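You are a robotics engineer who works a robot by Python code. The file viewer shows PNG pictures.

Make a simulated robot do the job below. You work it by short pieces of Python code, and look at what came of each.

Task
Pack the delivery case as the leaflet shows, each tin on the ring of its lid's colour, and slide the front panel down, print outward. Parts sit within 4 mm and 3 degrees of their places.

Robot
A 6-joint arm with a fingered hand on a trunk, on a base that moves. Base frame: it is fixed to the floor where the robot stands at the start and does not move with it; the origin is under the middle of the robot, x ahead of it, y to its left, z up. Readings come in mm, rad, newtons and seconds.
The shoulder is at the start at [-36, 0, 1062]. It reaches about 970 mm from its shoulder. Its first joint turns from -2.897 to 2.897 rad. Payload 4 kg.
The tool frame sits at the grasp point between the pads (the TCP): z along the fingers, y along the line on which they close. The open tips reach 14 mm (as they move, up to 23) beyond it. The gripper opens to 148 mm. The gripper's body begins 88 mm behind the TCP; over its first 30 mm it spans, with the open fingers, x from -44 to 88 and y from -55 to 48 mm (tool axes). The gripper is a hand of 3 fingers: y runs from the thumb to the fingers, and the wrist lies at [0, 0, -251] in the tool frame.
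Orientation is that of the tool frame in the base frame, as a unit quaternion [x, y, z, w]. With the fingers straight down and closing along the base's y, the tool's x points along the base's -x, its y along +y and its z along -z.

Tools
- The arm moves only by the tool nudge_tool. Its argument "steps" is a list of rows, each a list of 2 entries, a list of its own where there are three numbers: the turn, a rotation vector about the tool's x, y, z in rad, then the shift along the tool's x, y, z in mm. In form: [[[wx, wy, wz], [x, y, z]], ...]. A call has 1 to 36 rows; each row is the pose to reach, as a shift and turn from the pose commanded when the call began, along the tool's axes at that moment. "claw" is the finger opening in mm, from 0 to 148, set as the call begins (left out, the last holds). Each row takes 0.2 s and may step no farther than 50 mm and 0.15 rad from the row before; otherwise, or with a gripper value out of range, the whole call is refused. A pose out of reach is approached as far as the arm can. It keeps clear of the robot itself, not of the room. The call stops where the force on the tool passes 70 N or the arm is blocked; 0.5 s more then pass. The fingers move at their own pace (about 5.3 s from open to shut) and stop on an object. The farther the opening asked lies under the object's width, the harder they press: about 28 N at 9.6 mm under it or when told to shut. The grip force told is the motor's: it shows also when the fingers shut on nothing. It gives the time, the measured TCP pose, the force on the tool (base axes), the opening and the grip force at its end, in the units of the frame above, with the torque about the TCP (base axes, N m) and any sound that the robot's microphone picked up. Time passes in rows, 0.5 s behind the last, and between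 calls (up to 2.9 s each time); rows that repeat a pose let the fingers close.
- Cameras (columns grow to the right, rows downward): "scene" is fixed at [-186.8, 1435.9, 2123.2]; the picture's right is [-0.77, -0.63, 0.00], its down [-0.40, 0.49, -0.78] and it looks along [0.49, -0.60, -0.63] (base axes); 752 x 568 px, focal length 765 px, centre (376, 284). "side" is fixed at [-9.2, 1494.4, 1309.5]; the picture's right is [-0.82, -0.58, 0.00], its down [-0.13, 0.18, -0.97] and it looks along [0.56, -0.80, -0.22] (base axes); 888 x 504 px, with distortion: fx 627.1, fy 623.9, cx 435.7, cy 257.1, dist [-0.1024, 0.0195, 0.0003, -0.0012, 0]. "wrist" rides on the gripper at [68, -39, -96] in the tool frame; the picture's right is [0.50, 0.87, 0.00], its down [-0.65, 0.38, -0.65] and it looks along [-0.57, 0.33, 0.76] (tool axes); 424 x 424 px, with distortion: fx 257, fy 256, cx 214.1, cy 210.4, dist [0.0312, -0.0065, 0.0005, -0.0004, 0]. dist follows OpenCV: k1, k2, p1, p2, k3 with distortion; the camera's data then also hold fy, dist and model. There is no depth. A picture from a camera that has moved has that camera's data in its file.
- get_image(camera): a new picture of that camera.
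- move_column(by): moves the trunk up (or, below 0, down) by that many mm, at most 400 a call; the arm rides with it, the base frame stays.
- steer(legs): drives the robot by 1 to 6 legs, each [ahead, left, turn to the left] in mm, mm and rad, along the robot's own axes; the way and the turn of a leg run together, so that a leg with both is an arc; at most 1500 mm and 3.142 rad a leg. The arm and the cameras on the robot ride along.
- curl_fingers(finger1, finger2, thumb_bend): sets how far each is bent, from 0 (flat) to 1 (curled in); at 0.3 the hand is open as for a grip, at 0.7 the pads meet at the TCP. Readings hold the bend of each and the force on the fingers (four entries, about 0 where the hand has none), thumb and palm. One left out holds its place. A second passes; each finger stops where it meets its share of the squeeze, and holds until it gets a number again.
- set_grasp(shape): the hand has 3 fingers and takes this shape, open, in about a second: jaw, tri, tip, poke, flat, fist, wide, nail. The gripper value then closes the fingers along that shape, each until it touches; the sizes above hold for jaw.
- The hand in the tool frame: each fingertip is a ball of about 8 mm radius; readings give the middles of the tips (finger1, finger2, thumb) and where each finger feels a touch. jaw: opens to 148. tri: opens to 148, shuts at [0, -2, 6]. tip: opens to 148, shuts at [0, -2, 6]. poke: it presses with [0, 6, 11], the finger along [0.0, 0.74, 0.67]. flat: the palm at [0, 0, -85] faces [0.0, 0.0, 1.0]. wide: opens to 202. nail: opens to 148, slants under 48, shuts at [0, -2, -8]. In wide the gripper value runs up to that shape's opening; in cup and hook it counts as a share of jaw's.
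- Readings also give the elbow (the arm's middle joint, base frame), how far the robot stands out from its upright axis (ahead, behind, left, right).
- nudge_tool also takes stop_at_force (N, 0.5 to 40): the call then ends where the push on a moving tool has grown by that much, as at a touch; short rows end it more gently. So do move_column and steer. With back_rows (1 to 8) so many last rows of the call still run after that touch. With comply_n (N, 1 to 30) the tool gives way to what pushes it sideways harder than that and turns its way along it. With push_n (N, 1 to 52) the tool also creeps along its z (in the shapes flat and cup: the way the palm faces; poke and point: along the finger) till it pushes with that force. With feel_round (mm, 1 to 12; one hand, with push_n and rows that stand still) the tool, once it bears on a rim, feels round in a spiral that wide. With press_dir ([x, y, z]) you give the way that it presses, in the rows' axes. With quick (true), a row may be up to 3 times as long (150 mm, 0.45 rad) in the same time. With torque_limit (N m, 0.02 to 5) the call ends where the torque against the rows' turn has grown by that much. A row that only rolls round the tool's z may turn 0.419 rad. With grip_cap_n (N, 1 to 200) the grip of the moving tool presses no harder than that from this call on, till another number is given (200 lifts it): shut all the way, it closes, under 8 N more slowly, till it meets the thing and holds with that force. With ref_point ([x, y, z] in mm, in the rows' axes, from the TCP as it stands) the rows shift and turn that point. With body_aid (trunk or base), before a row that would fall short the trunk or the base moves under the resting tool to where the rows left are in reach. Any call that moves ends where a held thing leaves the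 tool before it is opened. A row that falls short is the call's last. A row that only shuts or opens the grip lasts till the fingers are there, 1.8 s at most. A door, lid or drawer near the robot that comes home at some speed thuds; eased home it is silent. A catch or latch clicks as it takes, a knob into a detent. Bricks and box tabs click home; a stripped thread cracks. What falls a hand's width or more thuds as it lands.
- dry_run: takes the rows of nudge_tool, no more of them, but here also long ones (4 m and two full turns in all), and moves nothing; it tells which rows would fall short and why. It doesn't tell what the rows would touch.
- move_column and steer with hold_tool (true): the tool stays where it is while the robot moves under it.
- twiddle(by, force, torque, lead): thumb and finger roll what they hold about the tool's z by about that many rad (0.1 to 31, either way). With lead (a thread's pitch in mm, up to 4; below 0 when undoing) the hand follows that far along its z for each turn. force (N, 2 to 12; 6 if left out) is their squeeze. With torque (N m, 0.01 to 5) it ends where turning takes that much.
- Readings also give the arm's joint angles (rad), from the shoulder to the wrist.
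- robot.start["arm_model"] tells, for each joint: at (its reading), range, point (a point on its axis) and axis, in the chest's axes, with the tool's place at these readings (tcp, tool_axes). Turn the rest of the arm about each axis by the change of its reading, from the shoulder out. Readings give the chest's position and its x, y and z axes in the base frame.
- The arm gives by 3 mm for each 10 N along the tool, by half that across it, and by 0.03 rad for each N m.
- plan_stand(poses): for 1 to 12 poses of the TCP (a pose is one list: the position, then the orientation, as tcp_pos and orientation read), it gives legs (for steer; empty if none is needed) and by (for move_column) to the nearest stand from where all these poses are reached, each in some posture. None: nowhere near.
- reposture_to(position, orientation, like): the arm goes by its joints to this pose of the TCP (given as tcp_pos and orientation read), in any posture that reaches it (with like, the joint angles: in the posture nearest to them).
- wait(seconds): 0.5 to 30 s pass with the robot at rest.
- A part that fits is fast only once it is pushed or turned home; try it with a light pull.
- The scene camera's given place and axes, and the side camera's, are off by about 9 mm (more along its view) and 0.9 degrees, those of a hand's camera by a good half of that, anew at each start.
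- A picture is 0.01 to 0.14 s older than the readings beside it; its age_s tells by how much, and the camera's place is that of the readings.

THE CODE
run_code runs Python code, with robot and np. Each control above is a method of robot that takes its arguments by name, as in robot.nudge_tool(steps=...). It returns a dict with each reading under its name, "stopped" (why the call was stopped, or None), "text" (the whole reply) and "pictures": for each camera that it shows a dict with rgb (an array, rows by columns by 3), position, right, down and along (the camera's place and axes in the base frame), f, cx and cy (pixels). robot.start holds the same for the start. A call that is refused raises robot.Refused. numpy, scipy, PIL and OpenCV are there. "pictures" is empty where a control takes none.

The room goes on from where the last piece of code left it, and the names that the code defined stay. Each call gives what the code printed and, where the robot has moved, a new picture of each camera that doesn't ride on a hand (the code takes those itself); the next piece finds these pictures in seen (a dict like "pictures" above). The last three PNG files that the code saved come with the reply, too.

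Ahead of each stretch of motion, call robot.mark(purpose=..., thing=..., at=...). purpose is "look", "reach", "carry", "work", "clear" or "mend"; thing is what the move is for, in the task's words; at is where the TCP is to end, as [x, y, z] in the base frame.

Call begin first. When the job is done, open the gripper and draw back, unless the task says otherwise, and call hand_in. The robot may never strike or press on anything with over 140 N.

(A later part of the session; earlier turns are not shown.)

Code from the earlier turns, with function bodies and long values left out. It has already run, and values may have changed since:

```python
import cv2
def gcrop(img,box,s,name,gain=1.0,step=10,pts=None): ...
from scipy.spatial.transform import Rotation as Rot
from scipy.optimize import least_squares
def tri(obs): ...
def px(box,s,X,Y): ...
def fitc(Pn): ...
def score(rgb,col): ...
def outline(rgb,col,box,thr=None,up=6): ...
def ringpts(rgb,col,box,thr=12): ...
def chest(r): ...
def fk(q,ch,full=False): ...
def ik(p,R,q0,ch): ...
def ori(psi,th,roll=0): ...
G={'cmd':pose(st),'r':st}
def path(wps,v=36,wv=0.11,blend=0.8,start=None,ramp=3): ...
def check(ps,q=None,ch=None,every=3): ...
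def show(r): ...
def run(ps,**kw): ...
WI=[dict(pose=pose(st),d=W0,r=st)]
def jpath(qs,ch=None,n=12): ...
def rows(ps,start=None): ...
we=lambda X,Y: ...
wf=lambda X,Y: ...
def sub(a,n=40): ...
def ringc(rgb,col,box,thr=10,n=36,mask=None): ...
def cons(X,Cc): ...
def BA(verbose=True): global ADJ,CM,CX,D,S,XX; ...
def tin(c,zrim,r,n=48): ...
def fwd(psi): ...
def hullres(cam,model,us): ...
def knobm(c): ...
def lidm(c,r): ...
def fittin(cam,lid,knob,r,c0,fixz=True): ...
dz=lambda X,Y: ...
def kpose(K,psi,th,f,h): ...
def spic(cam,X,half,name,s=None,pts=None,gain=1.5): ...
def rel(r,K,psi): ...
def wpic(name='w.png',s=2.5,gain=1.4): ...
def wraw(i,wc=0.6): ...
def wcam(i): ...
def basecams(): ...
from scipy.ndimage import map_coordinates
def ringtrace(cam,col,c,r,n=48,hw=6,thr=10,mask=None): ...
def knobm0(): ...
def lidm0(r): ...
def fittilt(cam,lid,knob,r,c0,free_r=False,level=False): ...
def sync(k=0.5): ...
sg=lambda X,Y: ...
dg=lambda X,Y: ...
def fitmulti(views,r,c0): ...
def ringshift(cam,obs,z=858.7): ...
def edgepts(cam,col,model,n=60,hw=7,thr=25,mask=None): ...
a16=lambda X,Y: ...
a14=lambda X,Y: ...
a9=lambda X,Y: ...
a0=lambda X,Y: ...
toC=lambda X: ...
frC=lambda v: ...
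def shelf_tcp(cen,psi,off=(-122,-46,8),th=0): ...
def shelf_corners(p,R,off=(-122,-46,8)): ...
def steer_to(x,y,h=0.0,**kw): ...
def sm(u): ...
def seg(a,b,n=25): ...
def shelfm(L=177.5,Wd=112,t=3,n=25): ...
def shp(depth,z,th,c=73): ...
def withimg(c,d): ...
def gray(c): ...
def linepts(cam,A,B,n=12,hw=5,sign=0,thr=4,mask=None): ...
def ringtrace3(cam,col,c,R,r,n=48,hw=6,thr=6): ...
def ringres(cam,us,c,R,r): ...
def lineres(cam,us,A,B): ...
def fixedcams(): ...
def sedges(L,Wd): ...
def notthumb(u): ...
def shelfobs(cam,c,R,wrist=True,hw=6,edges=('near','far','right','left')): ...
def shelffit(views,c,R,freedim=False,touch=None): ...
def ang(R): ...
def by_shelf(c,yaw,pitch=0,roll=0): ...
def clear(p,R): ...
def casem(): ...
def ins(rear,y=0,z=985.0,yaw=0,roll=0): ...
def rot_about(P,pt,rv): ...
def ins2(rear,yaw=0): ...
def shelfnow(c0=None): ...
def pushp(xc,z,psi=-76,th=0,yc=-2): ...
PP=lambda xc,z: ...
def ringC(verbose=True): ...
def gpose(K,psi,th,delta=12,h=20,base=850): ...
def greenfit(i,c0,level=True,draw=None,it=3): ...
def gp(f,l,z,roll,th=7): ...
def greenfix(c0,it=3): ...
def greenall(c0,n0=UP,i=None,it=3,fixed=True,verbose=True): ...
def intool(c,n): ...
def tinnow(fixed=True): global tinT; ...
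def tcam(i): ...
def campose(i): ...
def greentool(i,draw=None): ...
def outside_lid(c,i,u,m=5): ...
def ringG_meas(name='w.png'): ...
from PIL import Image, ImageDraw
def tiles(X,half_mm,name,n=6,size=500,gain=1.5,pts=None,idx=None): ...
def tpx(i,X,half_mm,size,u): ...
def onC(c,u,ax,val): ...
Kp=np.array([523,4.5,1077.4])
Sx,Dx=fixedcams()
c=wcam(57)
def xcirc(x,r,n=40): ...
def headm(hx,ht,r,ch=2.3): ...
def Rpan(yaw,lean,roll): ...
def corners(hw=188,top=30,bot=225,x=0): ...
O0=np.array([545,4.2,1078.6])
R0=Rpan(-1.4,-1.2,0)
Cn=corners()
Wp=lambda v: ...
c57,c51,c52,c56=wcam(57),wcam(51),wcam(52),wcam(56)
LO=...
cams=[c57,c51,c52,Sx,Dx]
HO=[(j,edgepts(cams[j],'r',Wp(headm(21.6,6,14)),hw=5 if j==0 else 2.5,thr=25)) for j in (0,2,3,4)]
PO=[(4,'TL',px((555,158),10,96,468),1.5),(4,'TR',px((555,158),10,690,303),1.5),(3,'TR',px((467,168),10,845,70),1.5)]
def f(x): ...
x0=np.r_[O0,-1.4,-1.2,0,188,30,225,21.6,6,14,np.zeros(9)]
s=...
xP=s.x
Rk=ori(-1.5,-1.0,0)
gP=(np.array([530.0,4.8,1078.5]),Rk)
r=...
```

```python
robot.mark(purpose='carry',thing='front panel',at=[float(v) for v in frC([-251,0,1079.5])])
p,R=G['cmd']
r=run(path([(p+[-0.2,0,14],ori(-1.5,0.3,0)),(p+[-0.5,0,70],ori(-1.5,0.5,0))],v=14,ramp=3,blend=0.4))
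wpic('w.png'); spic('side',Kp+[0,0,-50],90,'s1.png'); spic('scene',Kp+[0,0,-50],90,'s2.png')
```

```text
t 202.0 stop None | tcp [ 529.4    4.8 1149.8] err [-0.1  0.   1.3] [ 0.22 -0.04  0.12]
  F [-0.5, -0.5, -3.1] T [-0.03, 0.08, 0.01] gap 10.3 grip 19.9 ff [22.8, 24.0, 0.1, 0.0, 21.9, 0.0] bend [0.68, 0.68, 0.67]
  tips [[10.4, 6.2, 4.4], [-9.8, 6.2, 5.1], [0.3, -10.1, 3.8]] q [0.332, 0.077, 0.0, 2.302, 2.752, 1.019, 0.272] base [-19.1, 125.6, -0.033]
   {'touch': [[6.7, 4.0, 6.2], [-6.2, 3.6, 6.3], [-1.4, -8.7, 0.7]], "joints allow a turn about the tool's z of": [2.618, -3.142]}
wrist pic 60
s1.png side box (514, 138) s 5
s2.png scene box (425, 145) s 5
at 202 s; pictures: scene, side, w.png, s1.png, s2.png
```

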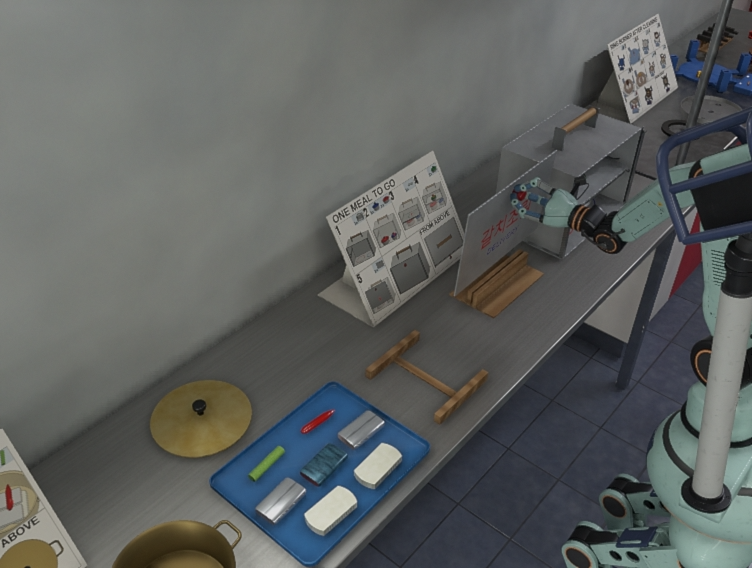

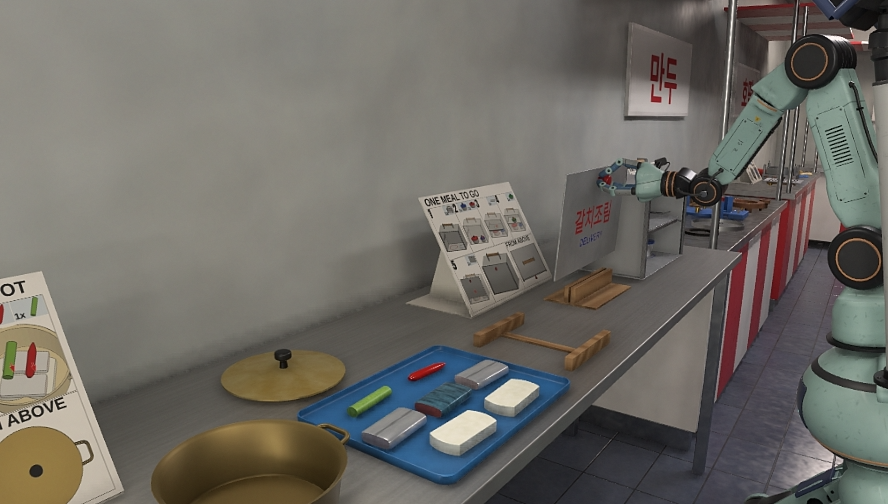

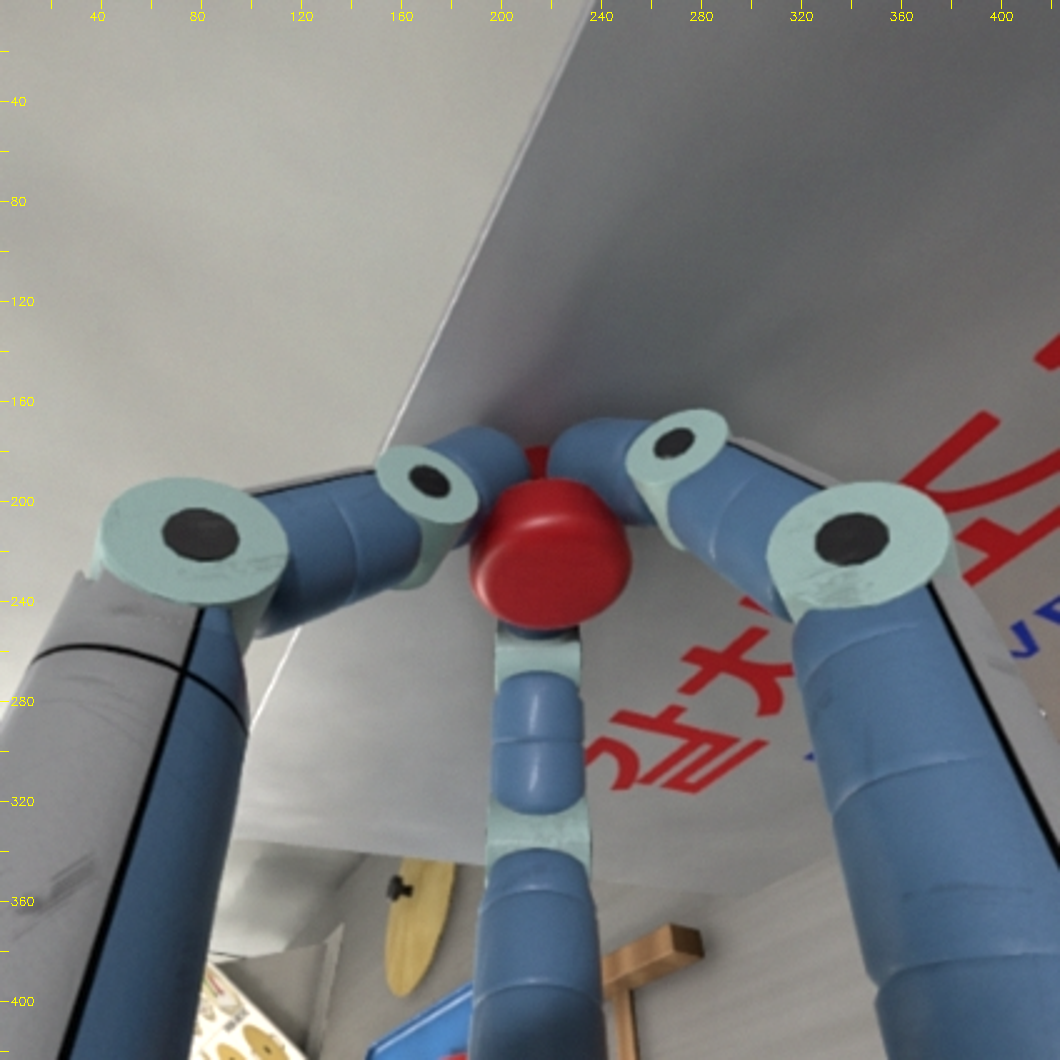

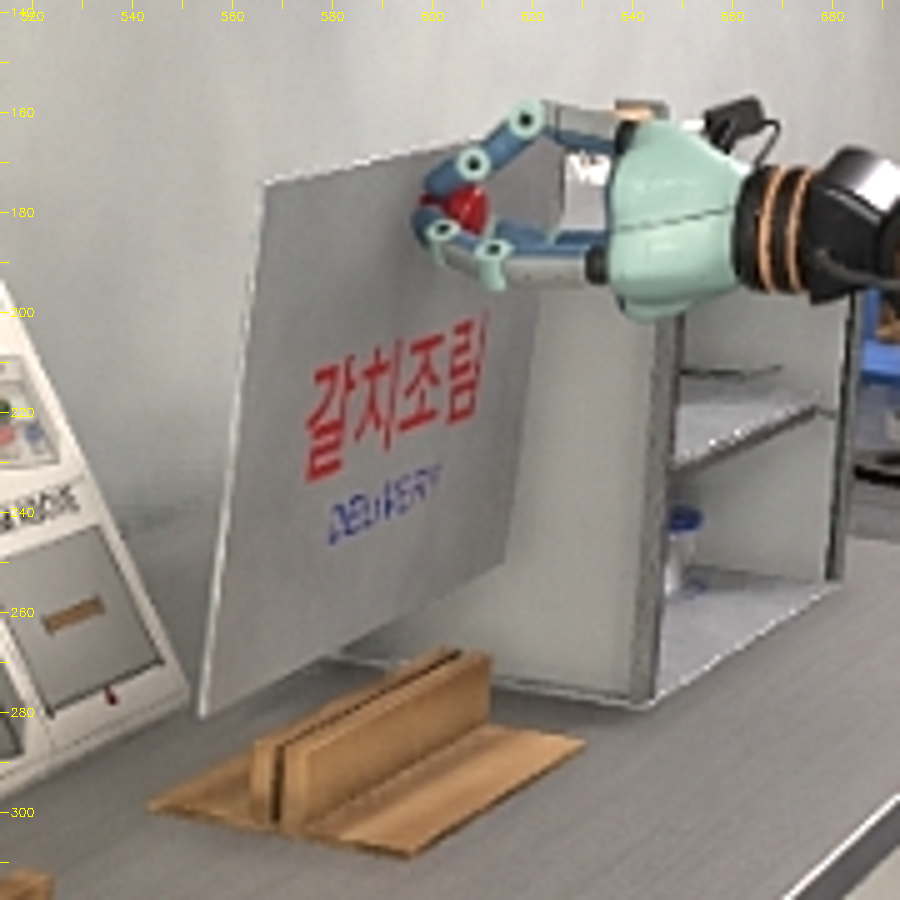

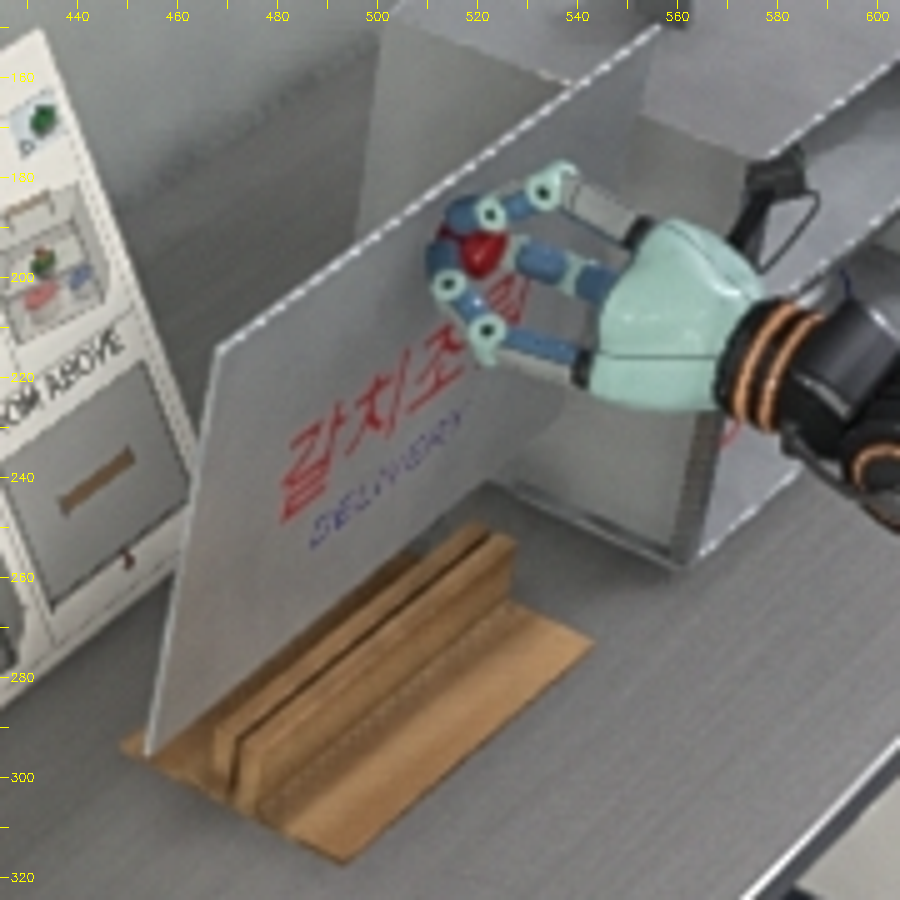

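```python
from scipy.ndimage import distance_transform_edt
def redness(rgb): a=rgb.astype(float); return (a[...,0]-a[...,1])/(a[...,0]+a[...,1]+8)
# template of the print from picture 57
RP=Rpan(*xP[3:6]); OP=xP[:3]+xP[12:15]; gy,gz=np.meshgrid(np.arange(-130,130,.25),np.arange(-150,-30,.25))
U=c57.proj(OP+np.c_[np.zeros(gy.size),gy.ravel(),gz.ravel()]@RP.T); Tm=map_coordinates(redness(c57.rgb),[U[:,1],U[:,0]],order=1).reshape(gy.shape)
bl=c57.rgb.astype(float); fing=cv2.dilate(((bl[...,2]-bl[...,0]>14)|(bl[...,1]-bl[...,0]>10)).astype(np.uint8),np.ones((9,9),np.uint8)).astype(float)
Vm=(map_coordinates(fing,[U[:,1],U[:,0]],order=0,cval=1)==0).reshape(gy.shape)&(U[:,0]<419).reshape(gy.shape)
B=Tm>0.30; SDF=cv2.GaussianBlur((distance_transform_edt(~B)-distance_transform_edt(B))*.25,(0,0),2)
def redcontour(c):
    z=cv2.resize(redness(c.rgb),None,fx=4,fy=4,interpolation=cv2.INTER_LINEAR)>0.30; e=np.argwhere(z[:,1:]!=z[:,:-1])[:,::-1]+[.5,0]; e2=np.argwhere(z[1:]!=z[:-1])[:,::-1]+[0,.5]; u=(np.r_[e,e2]+.5)/4-.5
    bl=c.rgb.astype(float); fg=cv2.dilate(((bl[...,2]-bl[...,0]>14)|(bl[...,1]-bl[...,0]>10)).astype(np.uint8),np.ones((9,9),np.uint8)); ui=np.clip(u.round().astype(int),0,423)
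    m=(fg[ui[:,1],ui[:,0]]==0)&(np.linalg.norm(u-[218,215],axis=1)>46)&(u[:,0]>225)&(u[:,1]<335); return u[m][::12]
Cn=corners(*xP[6:9]); HM=headm(*xP[9:12])
def panelfit(i,O,R,draw=None,cam=None,it=4,hw0=8):
    c=cam or tcam(i); uc=redcontour(c); rays=c.ray(uc)
    for k in range(it):
        W=lambda v:O+np.array(v)@R.T; hw=hw0 if k==0 else 3
        L=[('TL','TR',linepts(c,W(Cn['TL']),W(Cn['TR']),120,hw,thr=3,mask=lambda u:u[1]<175 or 256<u[1]<290),0.25),
           ('TL','BL',linepts(c,W(Cn['TL']),W(Cn['BL']),60,hw,thr=1.2,mask=lambda u:(100<u[0]<188 or 242<u[0]<292)),1),
           ('BL','BR',linepts(c,W(Cn['BL']),W(Cn['BR']),120,hw,thr=1.2,mask=lambda u:303<u[0]<328),1)]
        h=cv2.convexHull(c.proj(W(HM)).astype(np.float32))[:,0]; cen=h.mean(0); rd=redness(c.rgb); H=[]
        for v in h:
            d=(v-cen)/np.linalg.norm(v-cen)
            if d[1]<-0.9: continue
            s_=np.arange(-5,5.01,.25); q=v+s_[:,None]*d; z=map_coordinates(rd,[q[:,1],q[:,0]],order=1); th=(z[:4].mean()+z[-4:].mean())/2
            if z[:4].mean()-z[-4:].mean()>0.3: H.append(v+d*s_[np.argmax(z<th)])
        def f(x):
            O1=O+x[:3]; R1=R@Rot.from_rotvec(x[3:]/100).as_matrix(); W=lambda v:O1+np.array(v)@R1.T
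            t=((O1-c.p)@R1[:,0])/(rays@R1[:,0]); Q=(c.p+t[:,None]*rays-O1)@R1; ij=[(Q[:,2]+150)*4,(Q[:,1]+130)*4]
            if f.m is None: f.m=map_coordinates(Vm.astype(float),ij,order=0)>0
            return np.concatenate([lineres(c,u,W(Cn[a]),W(Cn[b]))*w_ for a,b,u,w_ in L if len(u)]+[hullres(c,W(HM),H)*0.6,map_coordinates(SDF,ij,order=1,mode='nearest')[f.m]*(0.05 if k==0 else 0.5)])
        f.m=None; f(np.zeros(6))
        s=least_squares(f,np.zeros(6),jac=lambda x:np.array([(f(x+d)-f(x-d))/0.06 for d in np.eye(6)*0.03]).T,loss='soft_l1',f_scale=0.3); O=O+s.x[:3]; R=R@Rot.from_rotvec(s.x[3:]/100).as_matrix()
    print('fit',[len(l[2]) for l in L],len(H),f.m.sum(),'med',np.median(np.abs(s.fun)).round(2))
    if draw:
        W=lambda v:O+np.array(v)@R.T; gcrop(c.rgb,(0,0,424,424),2.5,draw,1.5,pts=c.proj(np.r_[W(np.linspace(Cn['TL'],Cn['TR']*[1,.4,1],40)),W(np.linspace(Cn['TL'],Cn['BL'],30)),W(np.linspace(Cn['BL'],Cn['BR']*[1,0,1],30)),W(np.c_[np.zeros(gy.size),gy.ravel(),gz.ravel()][(np.abs(SDF)<0.1).ravel()][::14])]))
    return O,R
def ypr(R): return Rot.from_matrix(R).as_euler('ZYX',degrees=True)
PT={}
for i in (58,59,60):
    p,R=campose(58); O,Rr=R.T@(OP-p),R.T@RP
    if i==60: Rr=Rr@Rot.from_rotvec([0,np.radians(-4.5),0]).as_matrix()
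    PT[i]=panelfit(i,O,Rr,'w.png'); p,R=campose(i); print(i,'in tool',PT[i][0],'world',p+R@PT[i][0],ypr(R@PT[i][1]))
def pworld(i,pr=None): p,R=pr or campose(i); return p+R@PT[i][0],R@PT[i][1]
def outline(O,R,x=1.5,n=14):
    C=corners(*xP[6:9],x=x); return O+np.concatenate([np.linspace(C[a],C[b],n) for a,b in (('TL','TR'),('TR','BR'),('BR','BL'),('BL','TL'))])@R.T
spic('side',Kp+[0,0,-50],70,'s1.png',pts=outline(*pworld(60))); spic('scene',Kp+[0,0,-50],80,'s2.png',pts=outline(*pworld(60)))
```

```text
fit [35, 35, 13] 35 323 med 0.06
58 in tool [ 0.19  1.17 14.49] world [ 544.58    3.81 1077.76] [-1.67 -0.89 -0.09]
fit [35, 33, 12] 34 297 med 0.06
59 in tool [ 0.15  0.29 13.32] world [ 543.09    4.06 1078.09] [-1.68 -1.69 -0.18]
fit [36, 37, 13] 38 280 med 0.08
60 in tool [-0.41  1.03 14.17] world [ 543.55    4.62 1147.68] [-1.55 -4.44 -1.12]
s1.png side box (534, 158) s 7
s2.png scene box (435, 155) s 6
at 202 s; pictures: w.png, s1.png, s2.png
```

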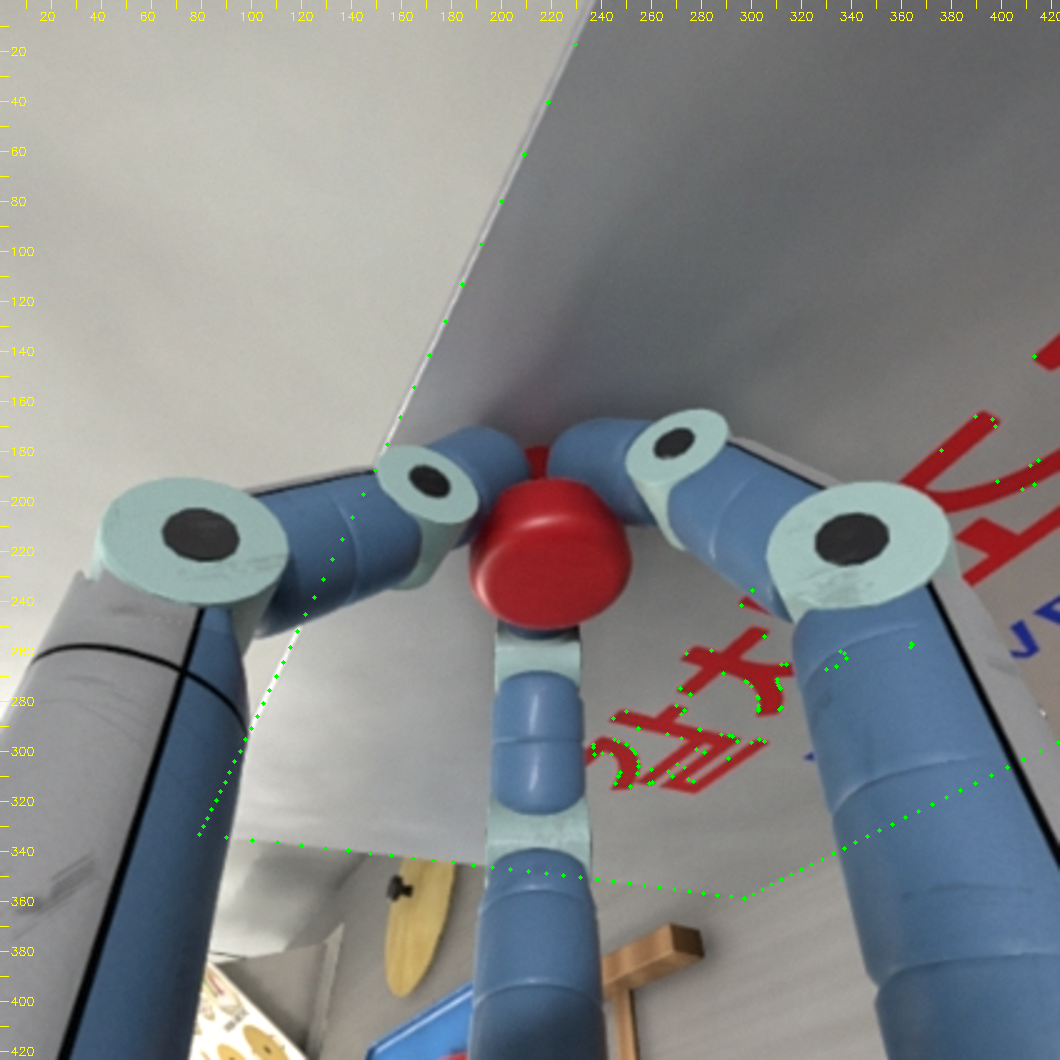

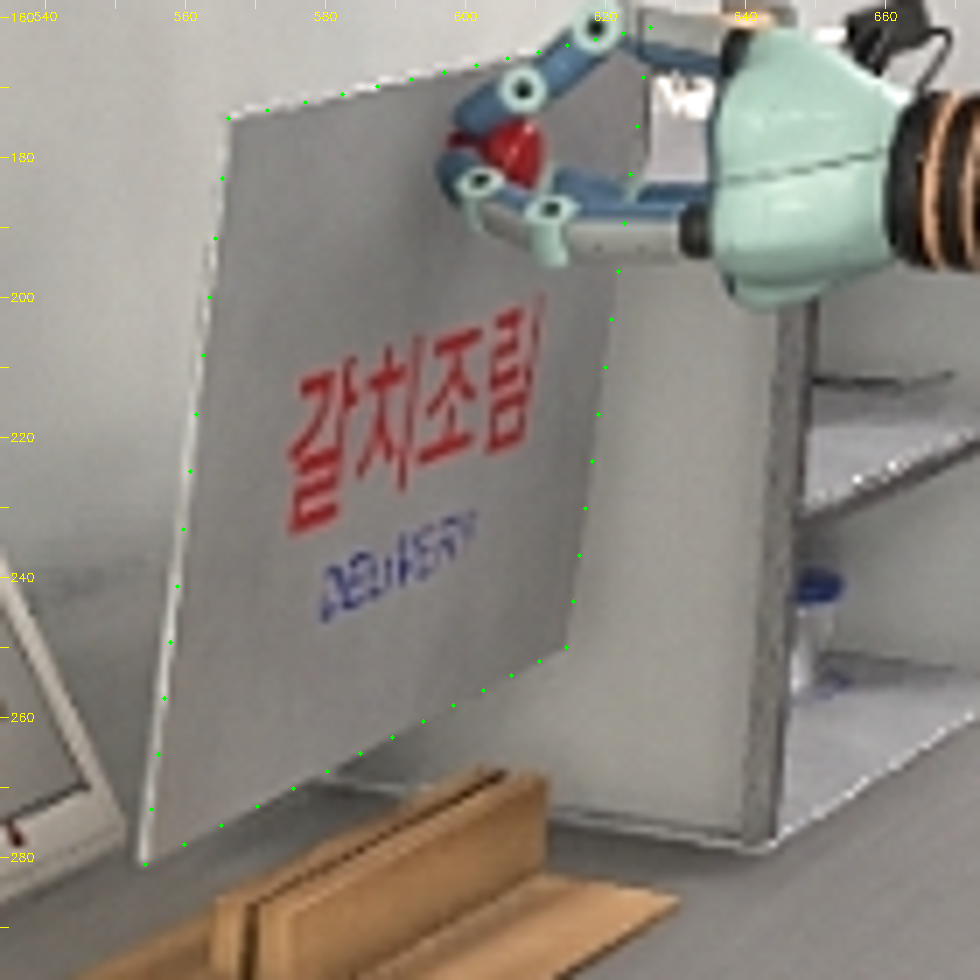

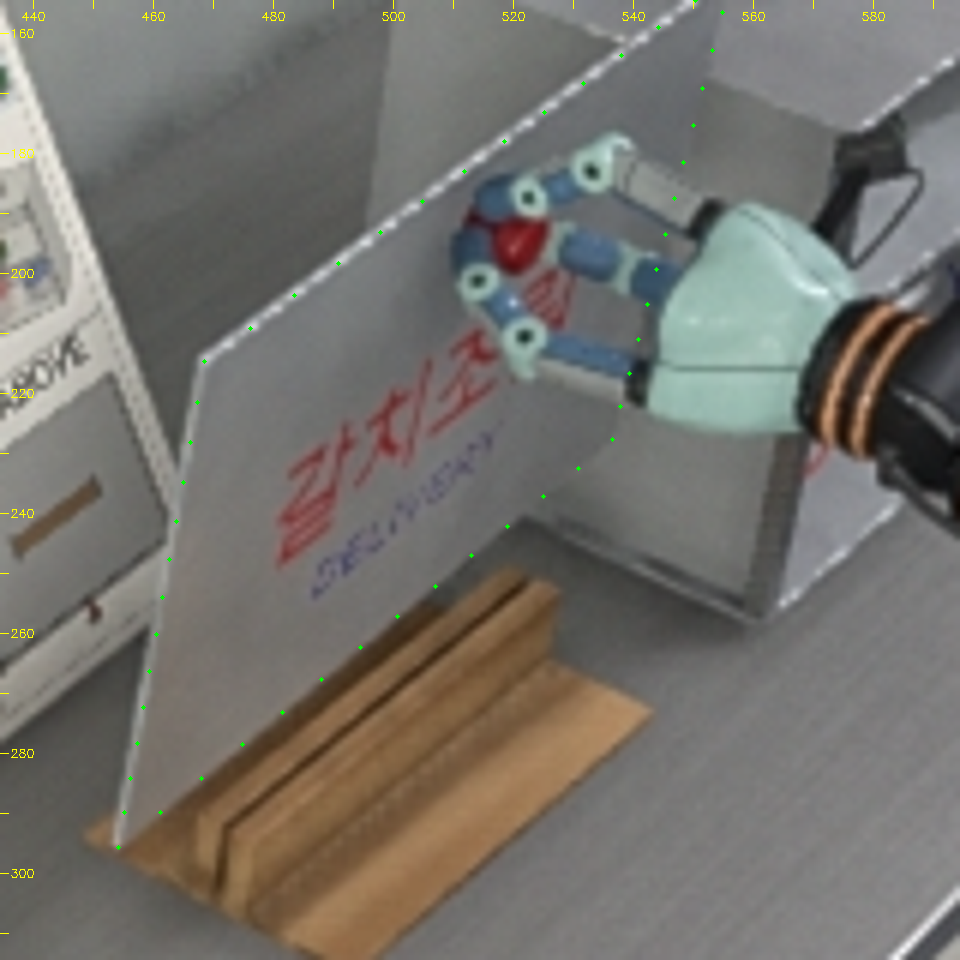

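```python
def ptool(O,Rw,i):
    o,Rr=PT[i]; R=Rw@Rr.T; return (np.array(O,float)-R@o,R)
RV=Rpan(-1.55,0,0)
ps=path([ptool([510,8,1260],Rpan(-1.55,-1.5,-0.4),60),ptool([476,4,1354],RV,60),ptool(frC([-239,50,1352]),RV,60),ptool(frC([-237.3,0,1338]),RV,60)],v=34,blend=0.7,ramp=3)
def clearance(ps,i):
    m=[]
    for (a,A),(b,B_) in zip(ps,ps[1:]):
        for t in np.linspace(0,1,6):
            p=a+(b-a)*t; Q=toC(outline(*pworld(i,(p,A)),n=60)); d=np.maximum(np.maximum([-246,-194,850]-Q,Q-[3,194,1108.5]),0); m.append(np.linalg.norm(d,axis=1).min())
    return np.array(m).reshape(-1,6).min(1)
cl=clearance(ps,60); print(cl.round()); check(ps,every=4); d=robot.dry_run(steps=rows(ps)); print(d['text'])
if cl.min()>7 and 'every row' in d['text']:
    r=run(ps); wpic('w.png'); i=len(WI)-1; PT[i]=panelfit(i,*PT[60],'w1.png',hw0=4); O,Rw=pworld(i); print(PT[i][0],toC(O),ypr(Rw),{k:toC(O+Rw@v) for k,v in Cn.items()})
    spic('side',frC([-237,0,1130]),45,'s1.png'); spic('scene',frC([-237,0,1130]),55,'s2.png')
```

```text
[17. 17. 19. 20. 20. 19. 15. 17. 23. 24. 24. 24. 24. 24. 23. 23. 23. 20. 14. 10.  9.]
0 [ 528.    5. 1154.] [0.33 0.06 0.   2.3  2.75 1.01 0.28] e0.0 dq0.01 elb [  68.  105. 1418.] wr [ 277.   12. 1157.]
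4 [ 496.    7. 1258.] [ 0.39 -0.22  0.    2.24  2.49  0.68  0.6 ] e0.0 dq0.12 elb [ -30.  146. 1438.] wr [ 246.   14. 1273.]
8 [ 462.  -25. 1355.] [ 0.58 -0.35  0.    2.06  1.91  0.63  1.23] e0.0 dq0.10 elb [ -66.  181. 1435.] wr [ 212.  -19. 1376.]
12 [ 460. -154. 1355.] [ 0.9  -0.11  0.    1.85  1.81  0.94  1.32] e0.0 dq0.07 elb [  10.  130. 1434.] wr [ 210. -148. 1377.]
16 [ 458. -285. 1355.] [1.08 0.19 0.   1.51 1.73 1.1  1.41] e0.0 dq0.10 elb [  56.   32. 1409.] wr [ 209. -279. 1376.]
20 [ 458. -392. 1342.] [1.16 0.48 0.   1.11 1.68 1.17 1.53] e0.0 dq0.06 elb [  77.  -64. 1358.] wr [ 208. -386. 1363.]
21 [ 458. -397. 1340.] [1.16 0.5  0.   1.09 1.67 1.17 1.53] e0.0 dq0.02 elb [  77.  -69. 1354.] wr [ 208. -391. 1362.]
would fall short: row 9, 10, 11, 12, 13, 14, 15, 16, 17, 18, 19, 20, 21, 22 (row 9: the arm would meet the robot's body; short by 3.0 mm and 0.0 rad; another posture of the arm reaches the last pose; with body_aid the robot looks for a place from which the rows are in reach)
fingertips at the last pose, as now bent (base frame): [[462.0, -407.0, 1334.0], [462.0, -387.0, 1334.0], [462.0, -398.0, 1350.0]]
at 202 s; pictures: scene, side
```

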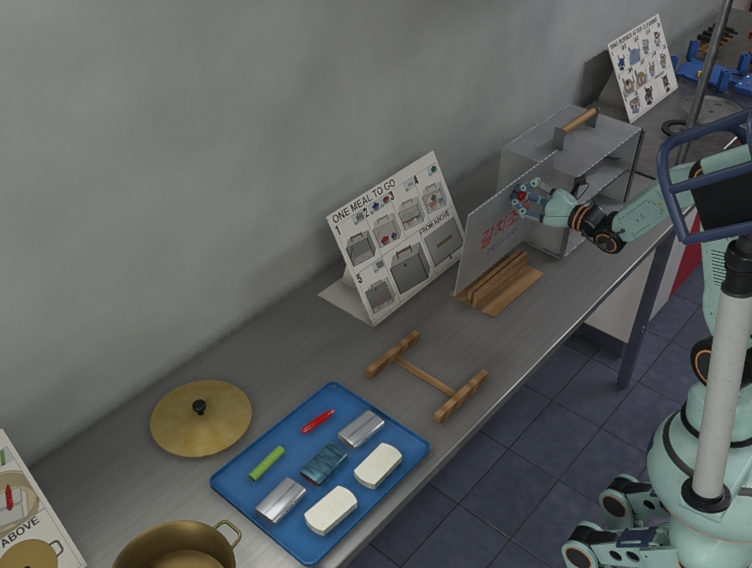

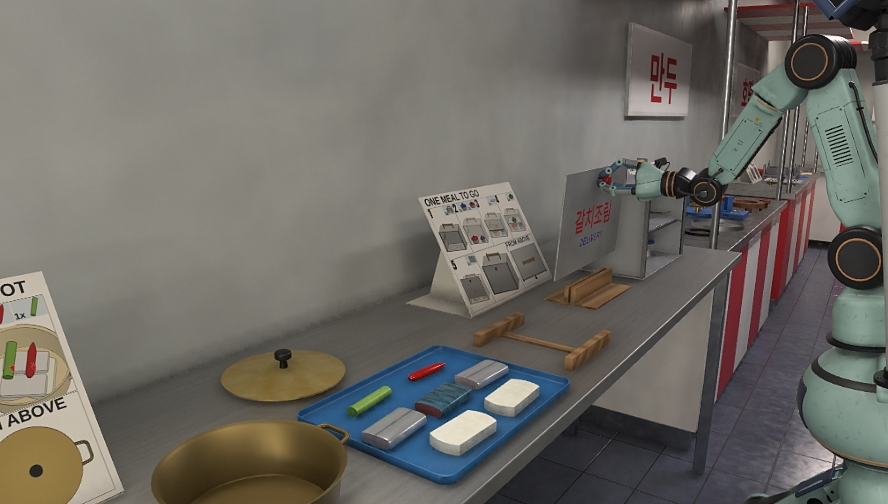

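```python
ps=path([ptool([540,8,1260],Rpan(-1.55,-1.5,-0.4),60),ptool([538,4,1354],RV,60),ptool(frC([-233,55,1352]),RV,60),ptool(frC([-237.3,0,1338]),RV,60)],v=34,blend=0.7,ramp=3)
cl=clearance(ps,60); print(cl.round()); check(ps,every=4); d=robot.dry_run(steps=rows(ps+[ptool(frC([-237.3,0,z]),RV,60) for z in (1290,1240,1190,1140,1100,1075)])); print(d['text'])
if cl.min()>7 and 'every row' in d['text']:
    r=run(ps); wpic('w.png'); i=len(WI)-1; PT[i]=panelfit(i,*PT[60],None,hw0=4); O,Rw=pworld(i); print(PT[i][0],toC(O),ypr(Rw),{k:toC(O+Rw@v) for k,v in Cn.items()})
    spic('side',frC([-237,0,1130]),45,'s1.png'); spic('scene',frC([-237,0,1130]),55,'s2.png')
```

```text
[17. 18. 19. 21. 21. 19. 16. 19. 24. 24. 24. 24. 24. 23. 23. 23. 22. 19. 14. 10.  9.]
0 [ 529.    5. 1154.] [0.33 0.07 0.   2.3  2.75 1.   0.28] e0.0 dq0.02 elb [  69.  105. 1418.] wr [ 279.   12. 1157.]
4 [ 526.    7. 1262.] [ 0.35 -0.16  0.    2.15  2.53  0.64  0.57] e0.0 dq0.11 elb [  -8.  135. 1436.] wr [ 276.   13. 1277.]
8 [ 518.  -32. 1355.] [ 0.5  -0.22  0.    1.92  1.97  0.55  1.19] e0.0 dq0.11 elb [ -26.  149. 1437.] wr [ 268.  -26. 1377.]
12 [ 496. -159. 1355.] [ 0.83 -0.04  0.    1.76  1.81  0.87  1.32] e0.0 dq0.07 elb [  26.  111. 1430.] wr [ 246. -153. 1377.]
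16 [ 473. -287. 1355.] [1.05 0.21 0.   1.47 1.73 1.07 1.42] e0.0 dq0.09 elb [  62.   26. 1405.] wr [ 224. -281. 1376.]
20 [ 458. -392. 1342.] [1.16 0.48 0.   1.11 1.68 1.17 1.53] e0.0 dq0.06 elb [  77.  -64. 1358.] wr [ 209. -386. 1363.]
21 [ 458. -397. 1340.] [1.16 0.5  0.   1.09 1.67 1.17 1.53] e0.0 dq0.02 elb [  77.  -69. 1354.] wr [ 208. -391. 1362.]
every row is in reach
fingertips at the last pose, as now bent (base frame): [[462.0, -407.0, 1071.0], [462.0, -387.0, 1071.0], [462.0, -397.0, 1087.0]]
t 206.9 stop None | tcp [ 457.5 -398.1 1340.2] err [-0.25 -0.67 -0.04] [-0.03 -0.13  0.05]
  F [0.1, -0.5, -3.8] T [-0.01, 0.04, 0.01] gap 10.3 grip 20.0 ff [25.2, 23.6, 0.0, 0.1, 18.8, 0.0] bend [0.68, 0.68, 0.67]
  tips [[10.3, 7.0, 4.7], [-9.9, 7.5, 4.6], [0.3, -10.1, 3.8]] q [1.166, 0.499, 0.0, 1.086, 1.676, 1.176, 1.536] base [-19.1, 125.6, -0.033]
   {'touch': [[6.1, 5.2, 6.1], [-6.8, 4.6, 5.0], [-1.0, -8.5, 1.2]], "joints allow a turn about the tool's z of": [1.396, -4.538]}
wrist pic 61
fit [35, 33, 13] 39 273 med 0.08
[-0.59  1.53 14.08] [-237.52   -0.56 1337.86] [-1.32 -0.2   0.25] {'TL': array([-238.37,  188.26, 1368.03]), 'TR': array([-236.86, -189.63, 1366.4 ]), 'BL': array([-237.51,  189.34, 1117.97]), 'BR': array([-236.  , -188.55, 1116.34])}
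s1.png side box (625, 131) s 11
s2.png scene box (559, 90) s 9
at 207 s; pictures: scene, side, w.png, s1.png, s2.png
```

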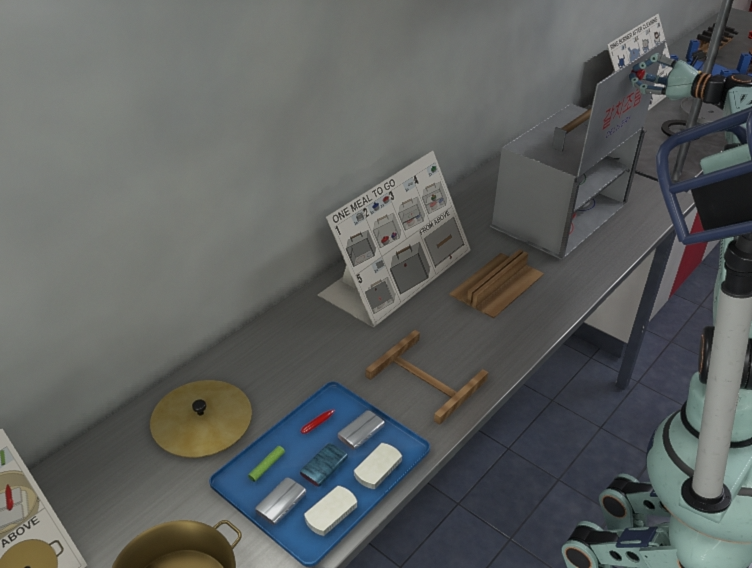

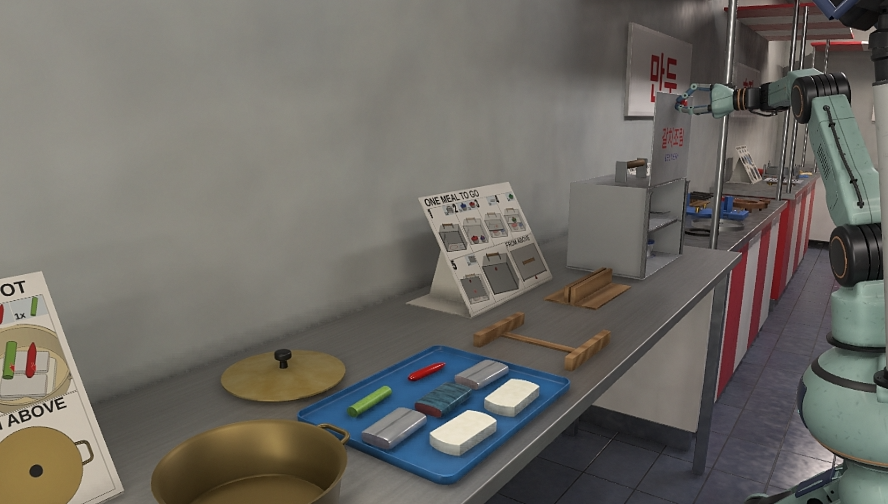

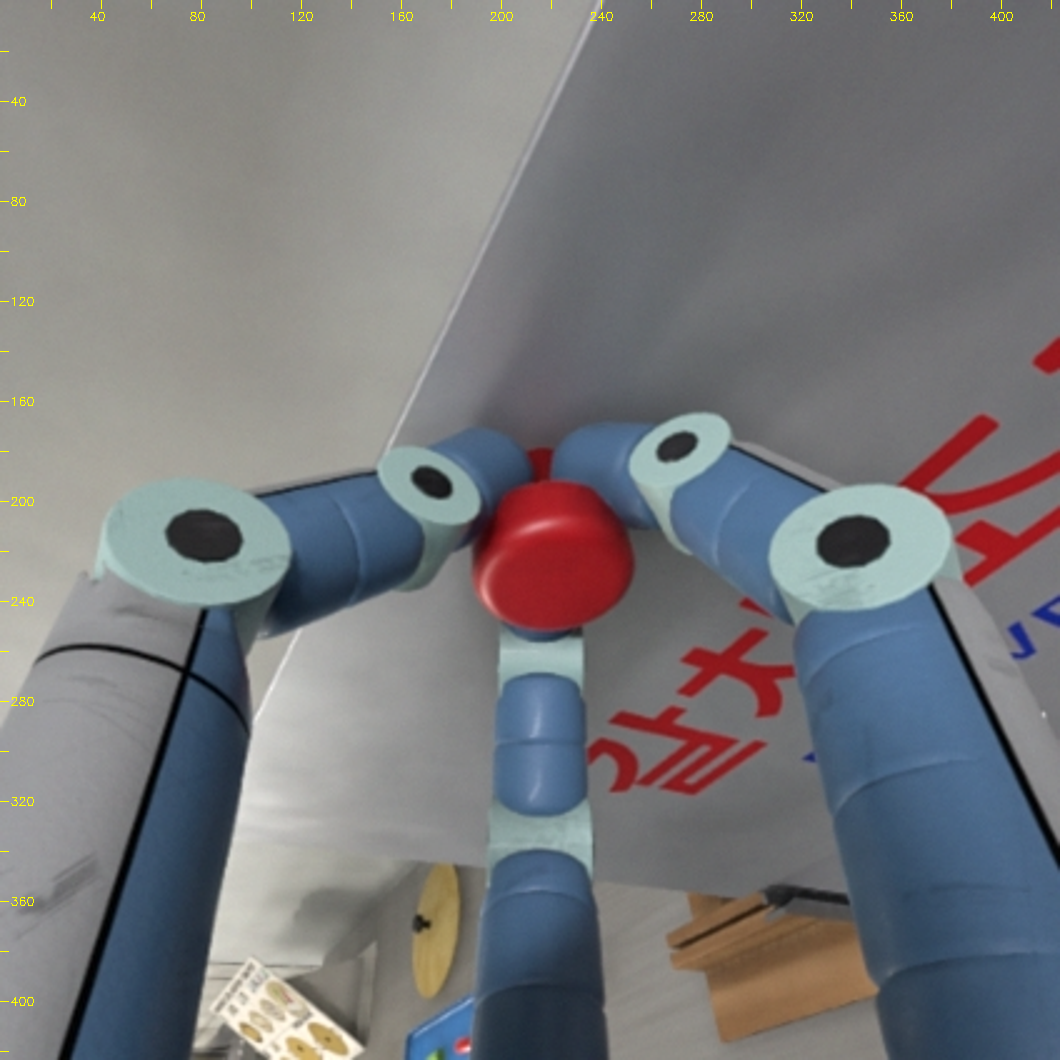

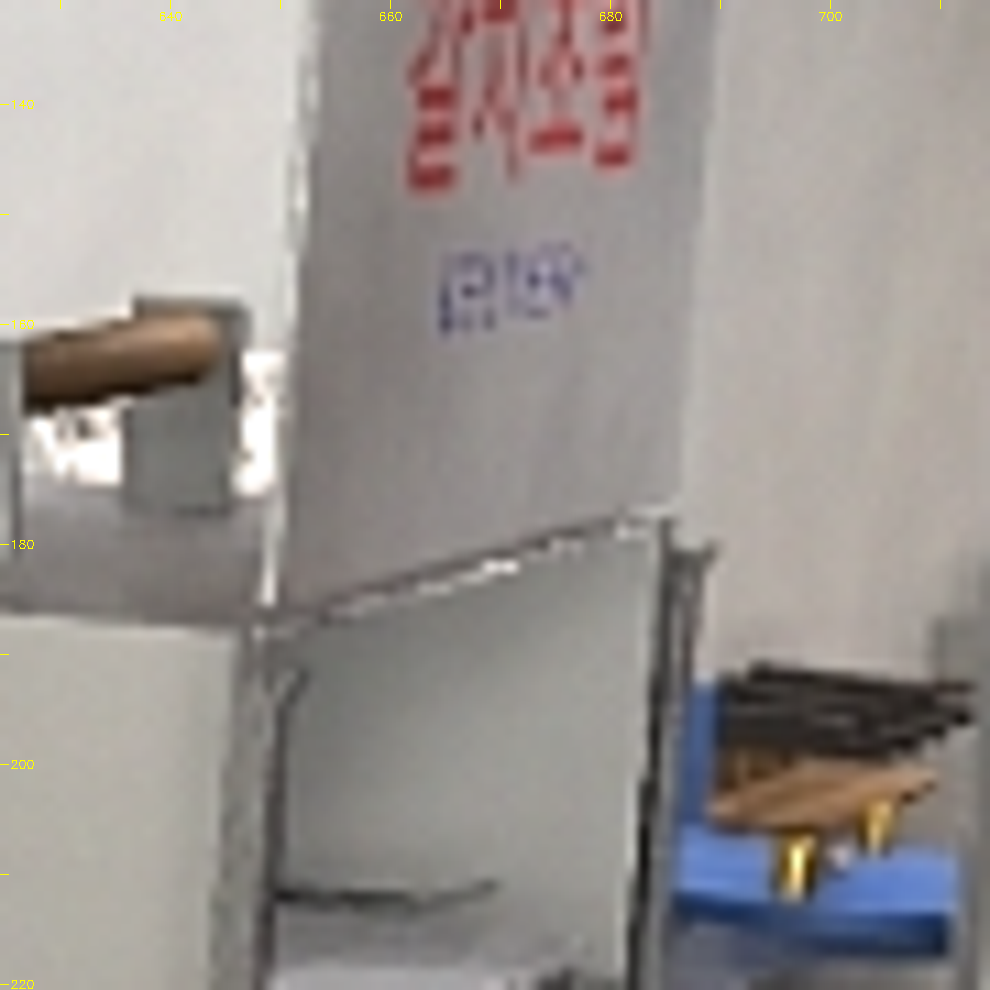

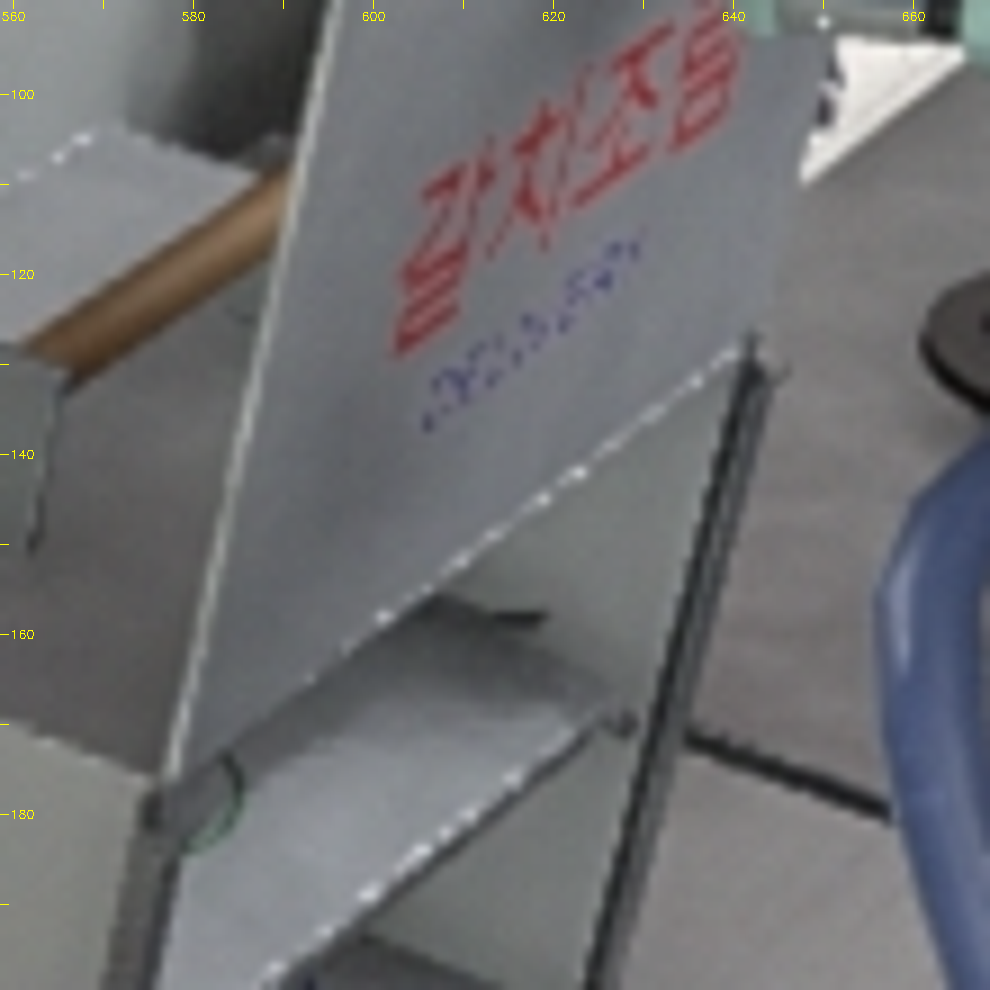

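```python
def groovem(s):
    o=[seg([-230.7,s*180.4,1108.4],[-230.7,s*193,1108.4],4),seg([-242.3,s*180.4,1101.5],[-242.3,s*193,1101.5],4),seg([-245.3,s*180.4,1100.3],[-245.3,s*193,1100.3],4),seg([-240.5,s*193,1090.5],[-240.5,s*193,960],8),seg([-238,s*180.4,1090.5],[-238,s*180.4,960],8),seg([-230.5,s*180.4,1090.5],[-230.5,s*180.4,960],8),seg([-230.5,s*170,1108.4],[-230.5,s*100,1108.4],6)]
    return np.array([frC(v) for v in np.concatenate(o)])
def zoom(c,box,s,name,gain,sets):
    Mx=np.array([[s,0,-s*box[0]],[0,s,-s*box[1]]],float); sz=(int((box[2]-box[0])*s),int((box[3]-box[1])*s))
    a=np.clip(cv2.warpAffine(c.rgb,Mx,sz,flags=cv2.INTER_CUBIC)*gain,0,255).astype(np.uint8); im=Image.fromarray(np.r_[a,a]); dr=ImageDraw.Draw(im)
    for P_,col in sets:
        for v in c.proj(P_)@Mx[:,:2].T+Mx[:,2]:
            if 0<v[1]<sz[1]: dr.ellipse([v[0]-2,v[1]-2,v[0]+2,v[1]+2],fill=col)
    im.save(name)
c=wcam(61); ol=outline(*pworld(61),x=0,n=50)
zoom(c,(280,336,346,372),18,'a.png',1.9,[(groovem(1),(0,255,0)),(ol,(255,0,0))])
Sx,Dx=fixedcams(); ol=outline(*pworld(61),x=1.5,n=25)
zoom(Dx,(638,164,698,198),20,'b.png',1.5,[(np.r_[groovem(1),groovem(-1)],(0,255,0)),(ol,(255,0,0))])
zoom(Sx,(560,115,660,190),9,'c.png',1.6,[(np.r_[groovem(1),groovem(-1)],(0,255,0)),(ol,(255,0,0))])
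print(campose(61)[0]-G['cmd'][0],np.degrees(Rot.from_matrix(campose(61)[1]@G['cmd'][1].T).as_rotvec()))
```

```text
[-0.11 -0.76  0.34] [-0.02 -0.03  0.04]
at 207 s; pictures: a.png, b.png, c.png
```

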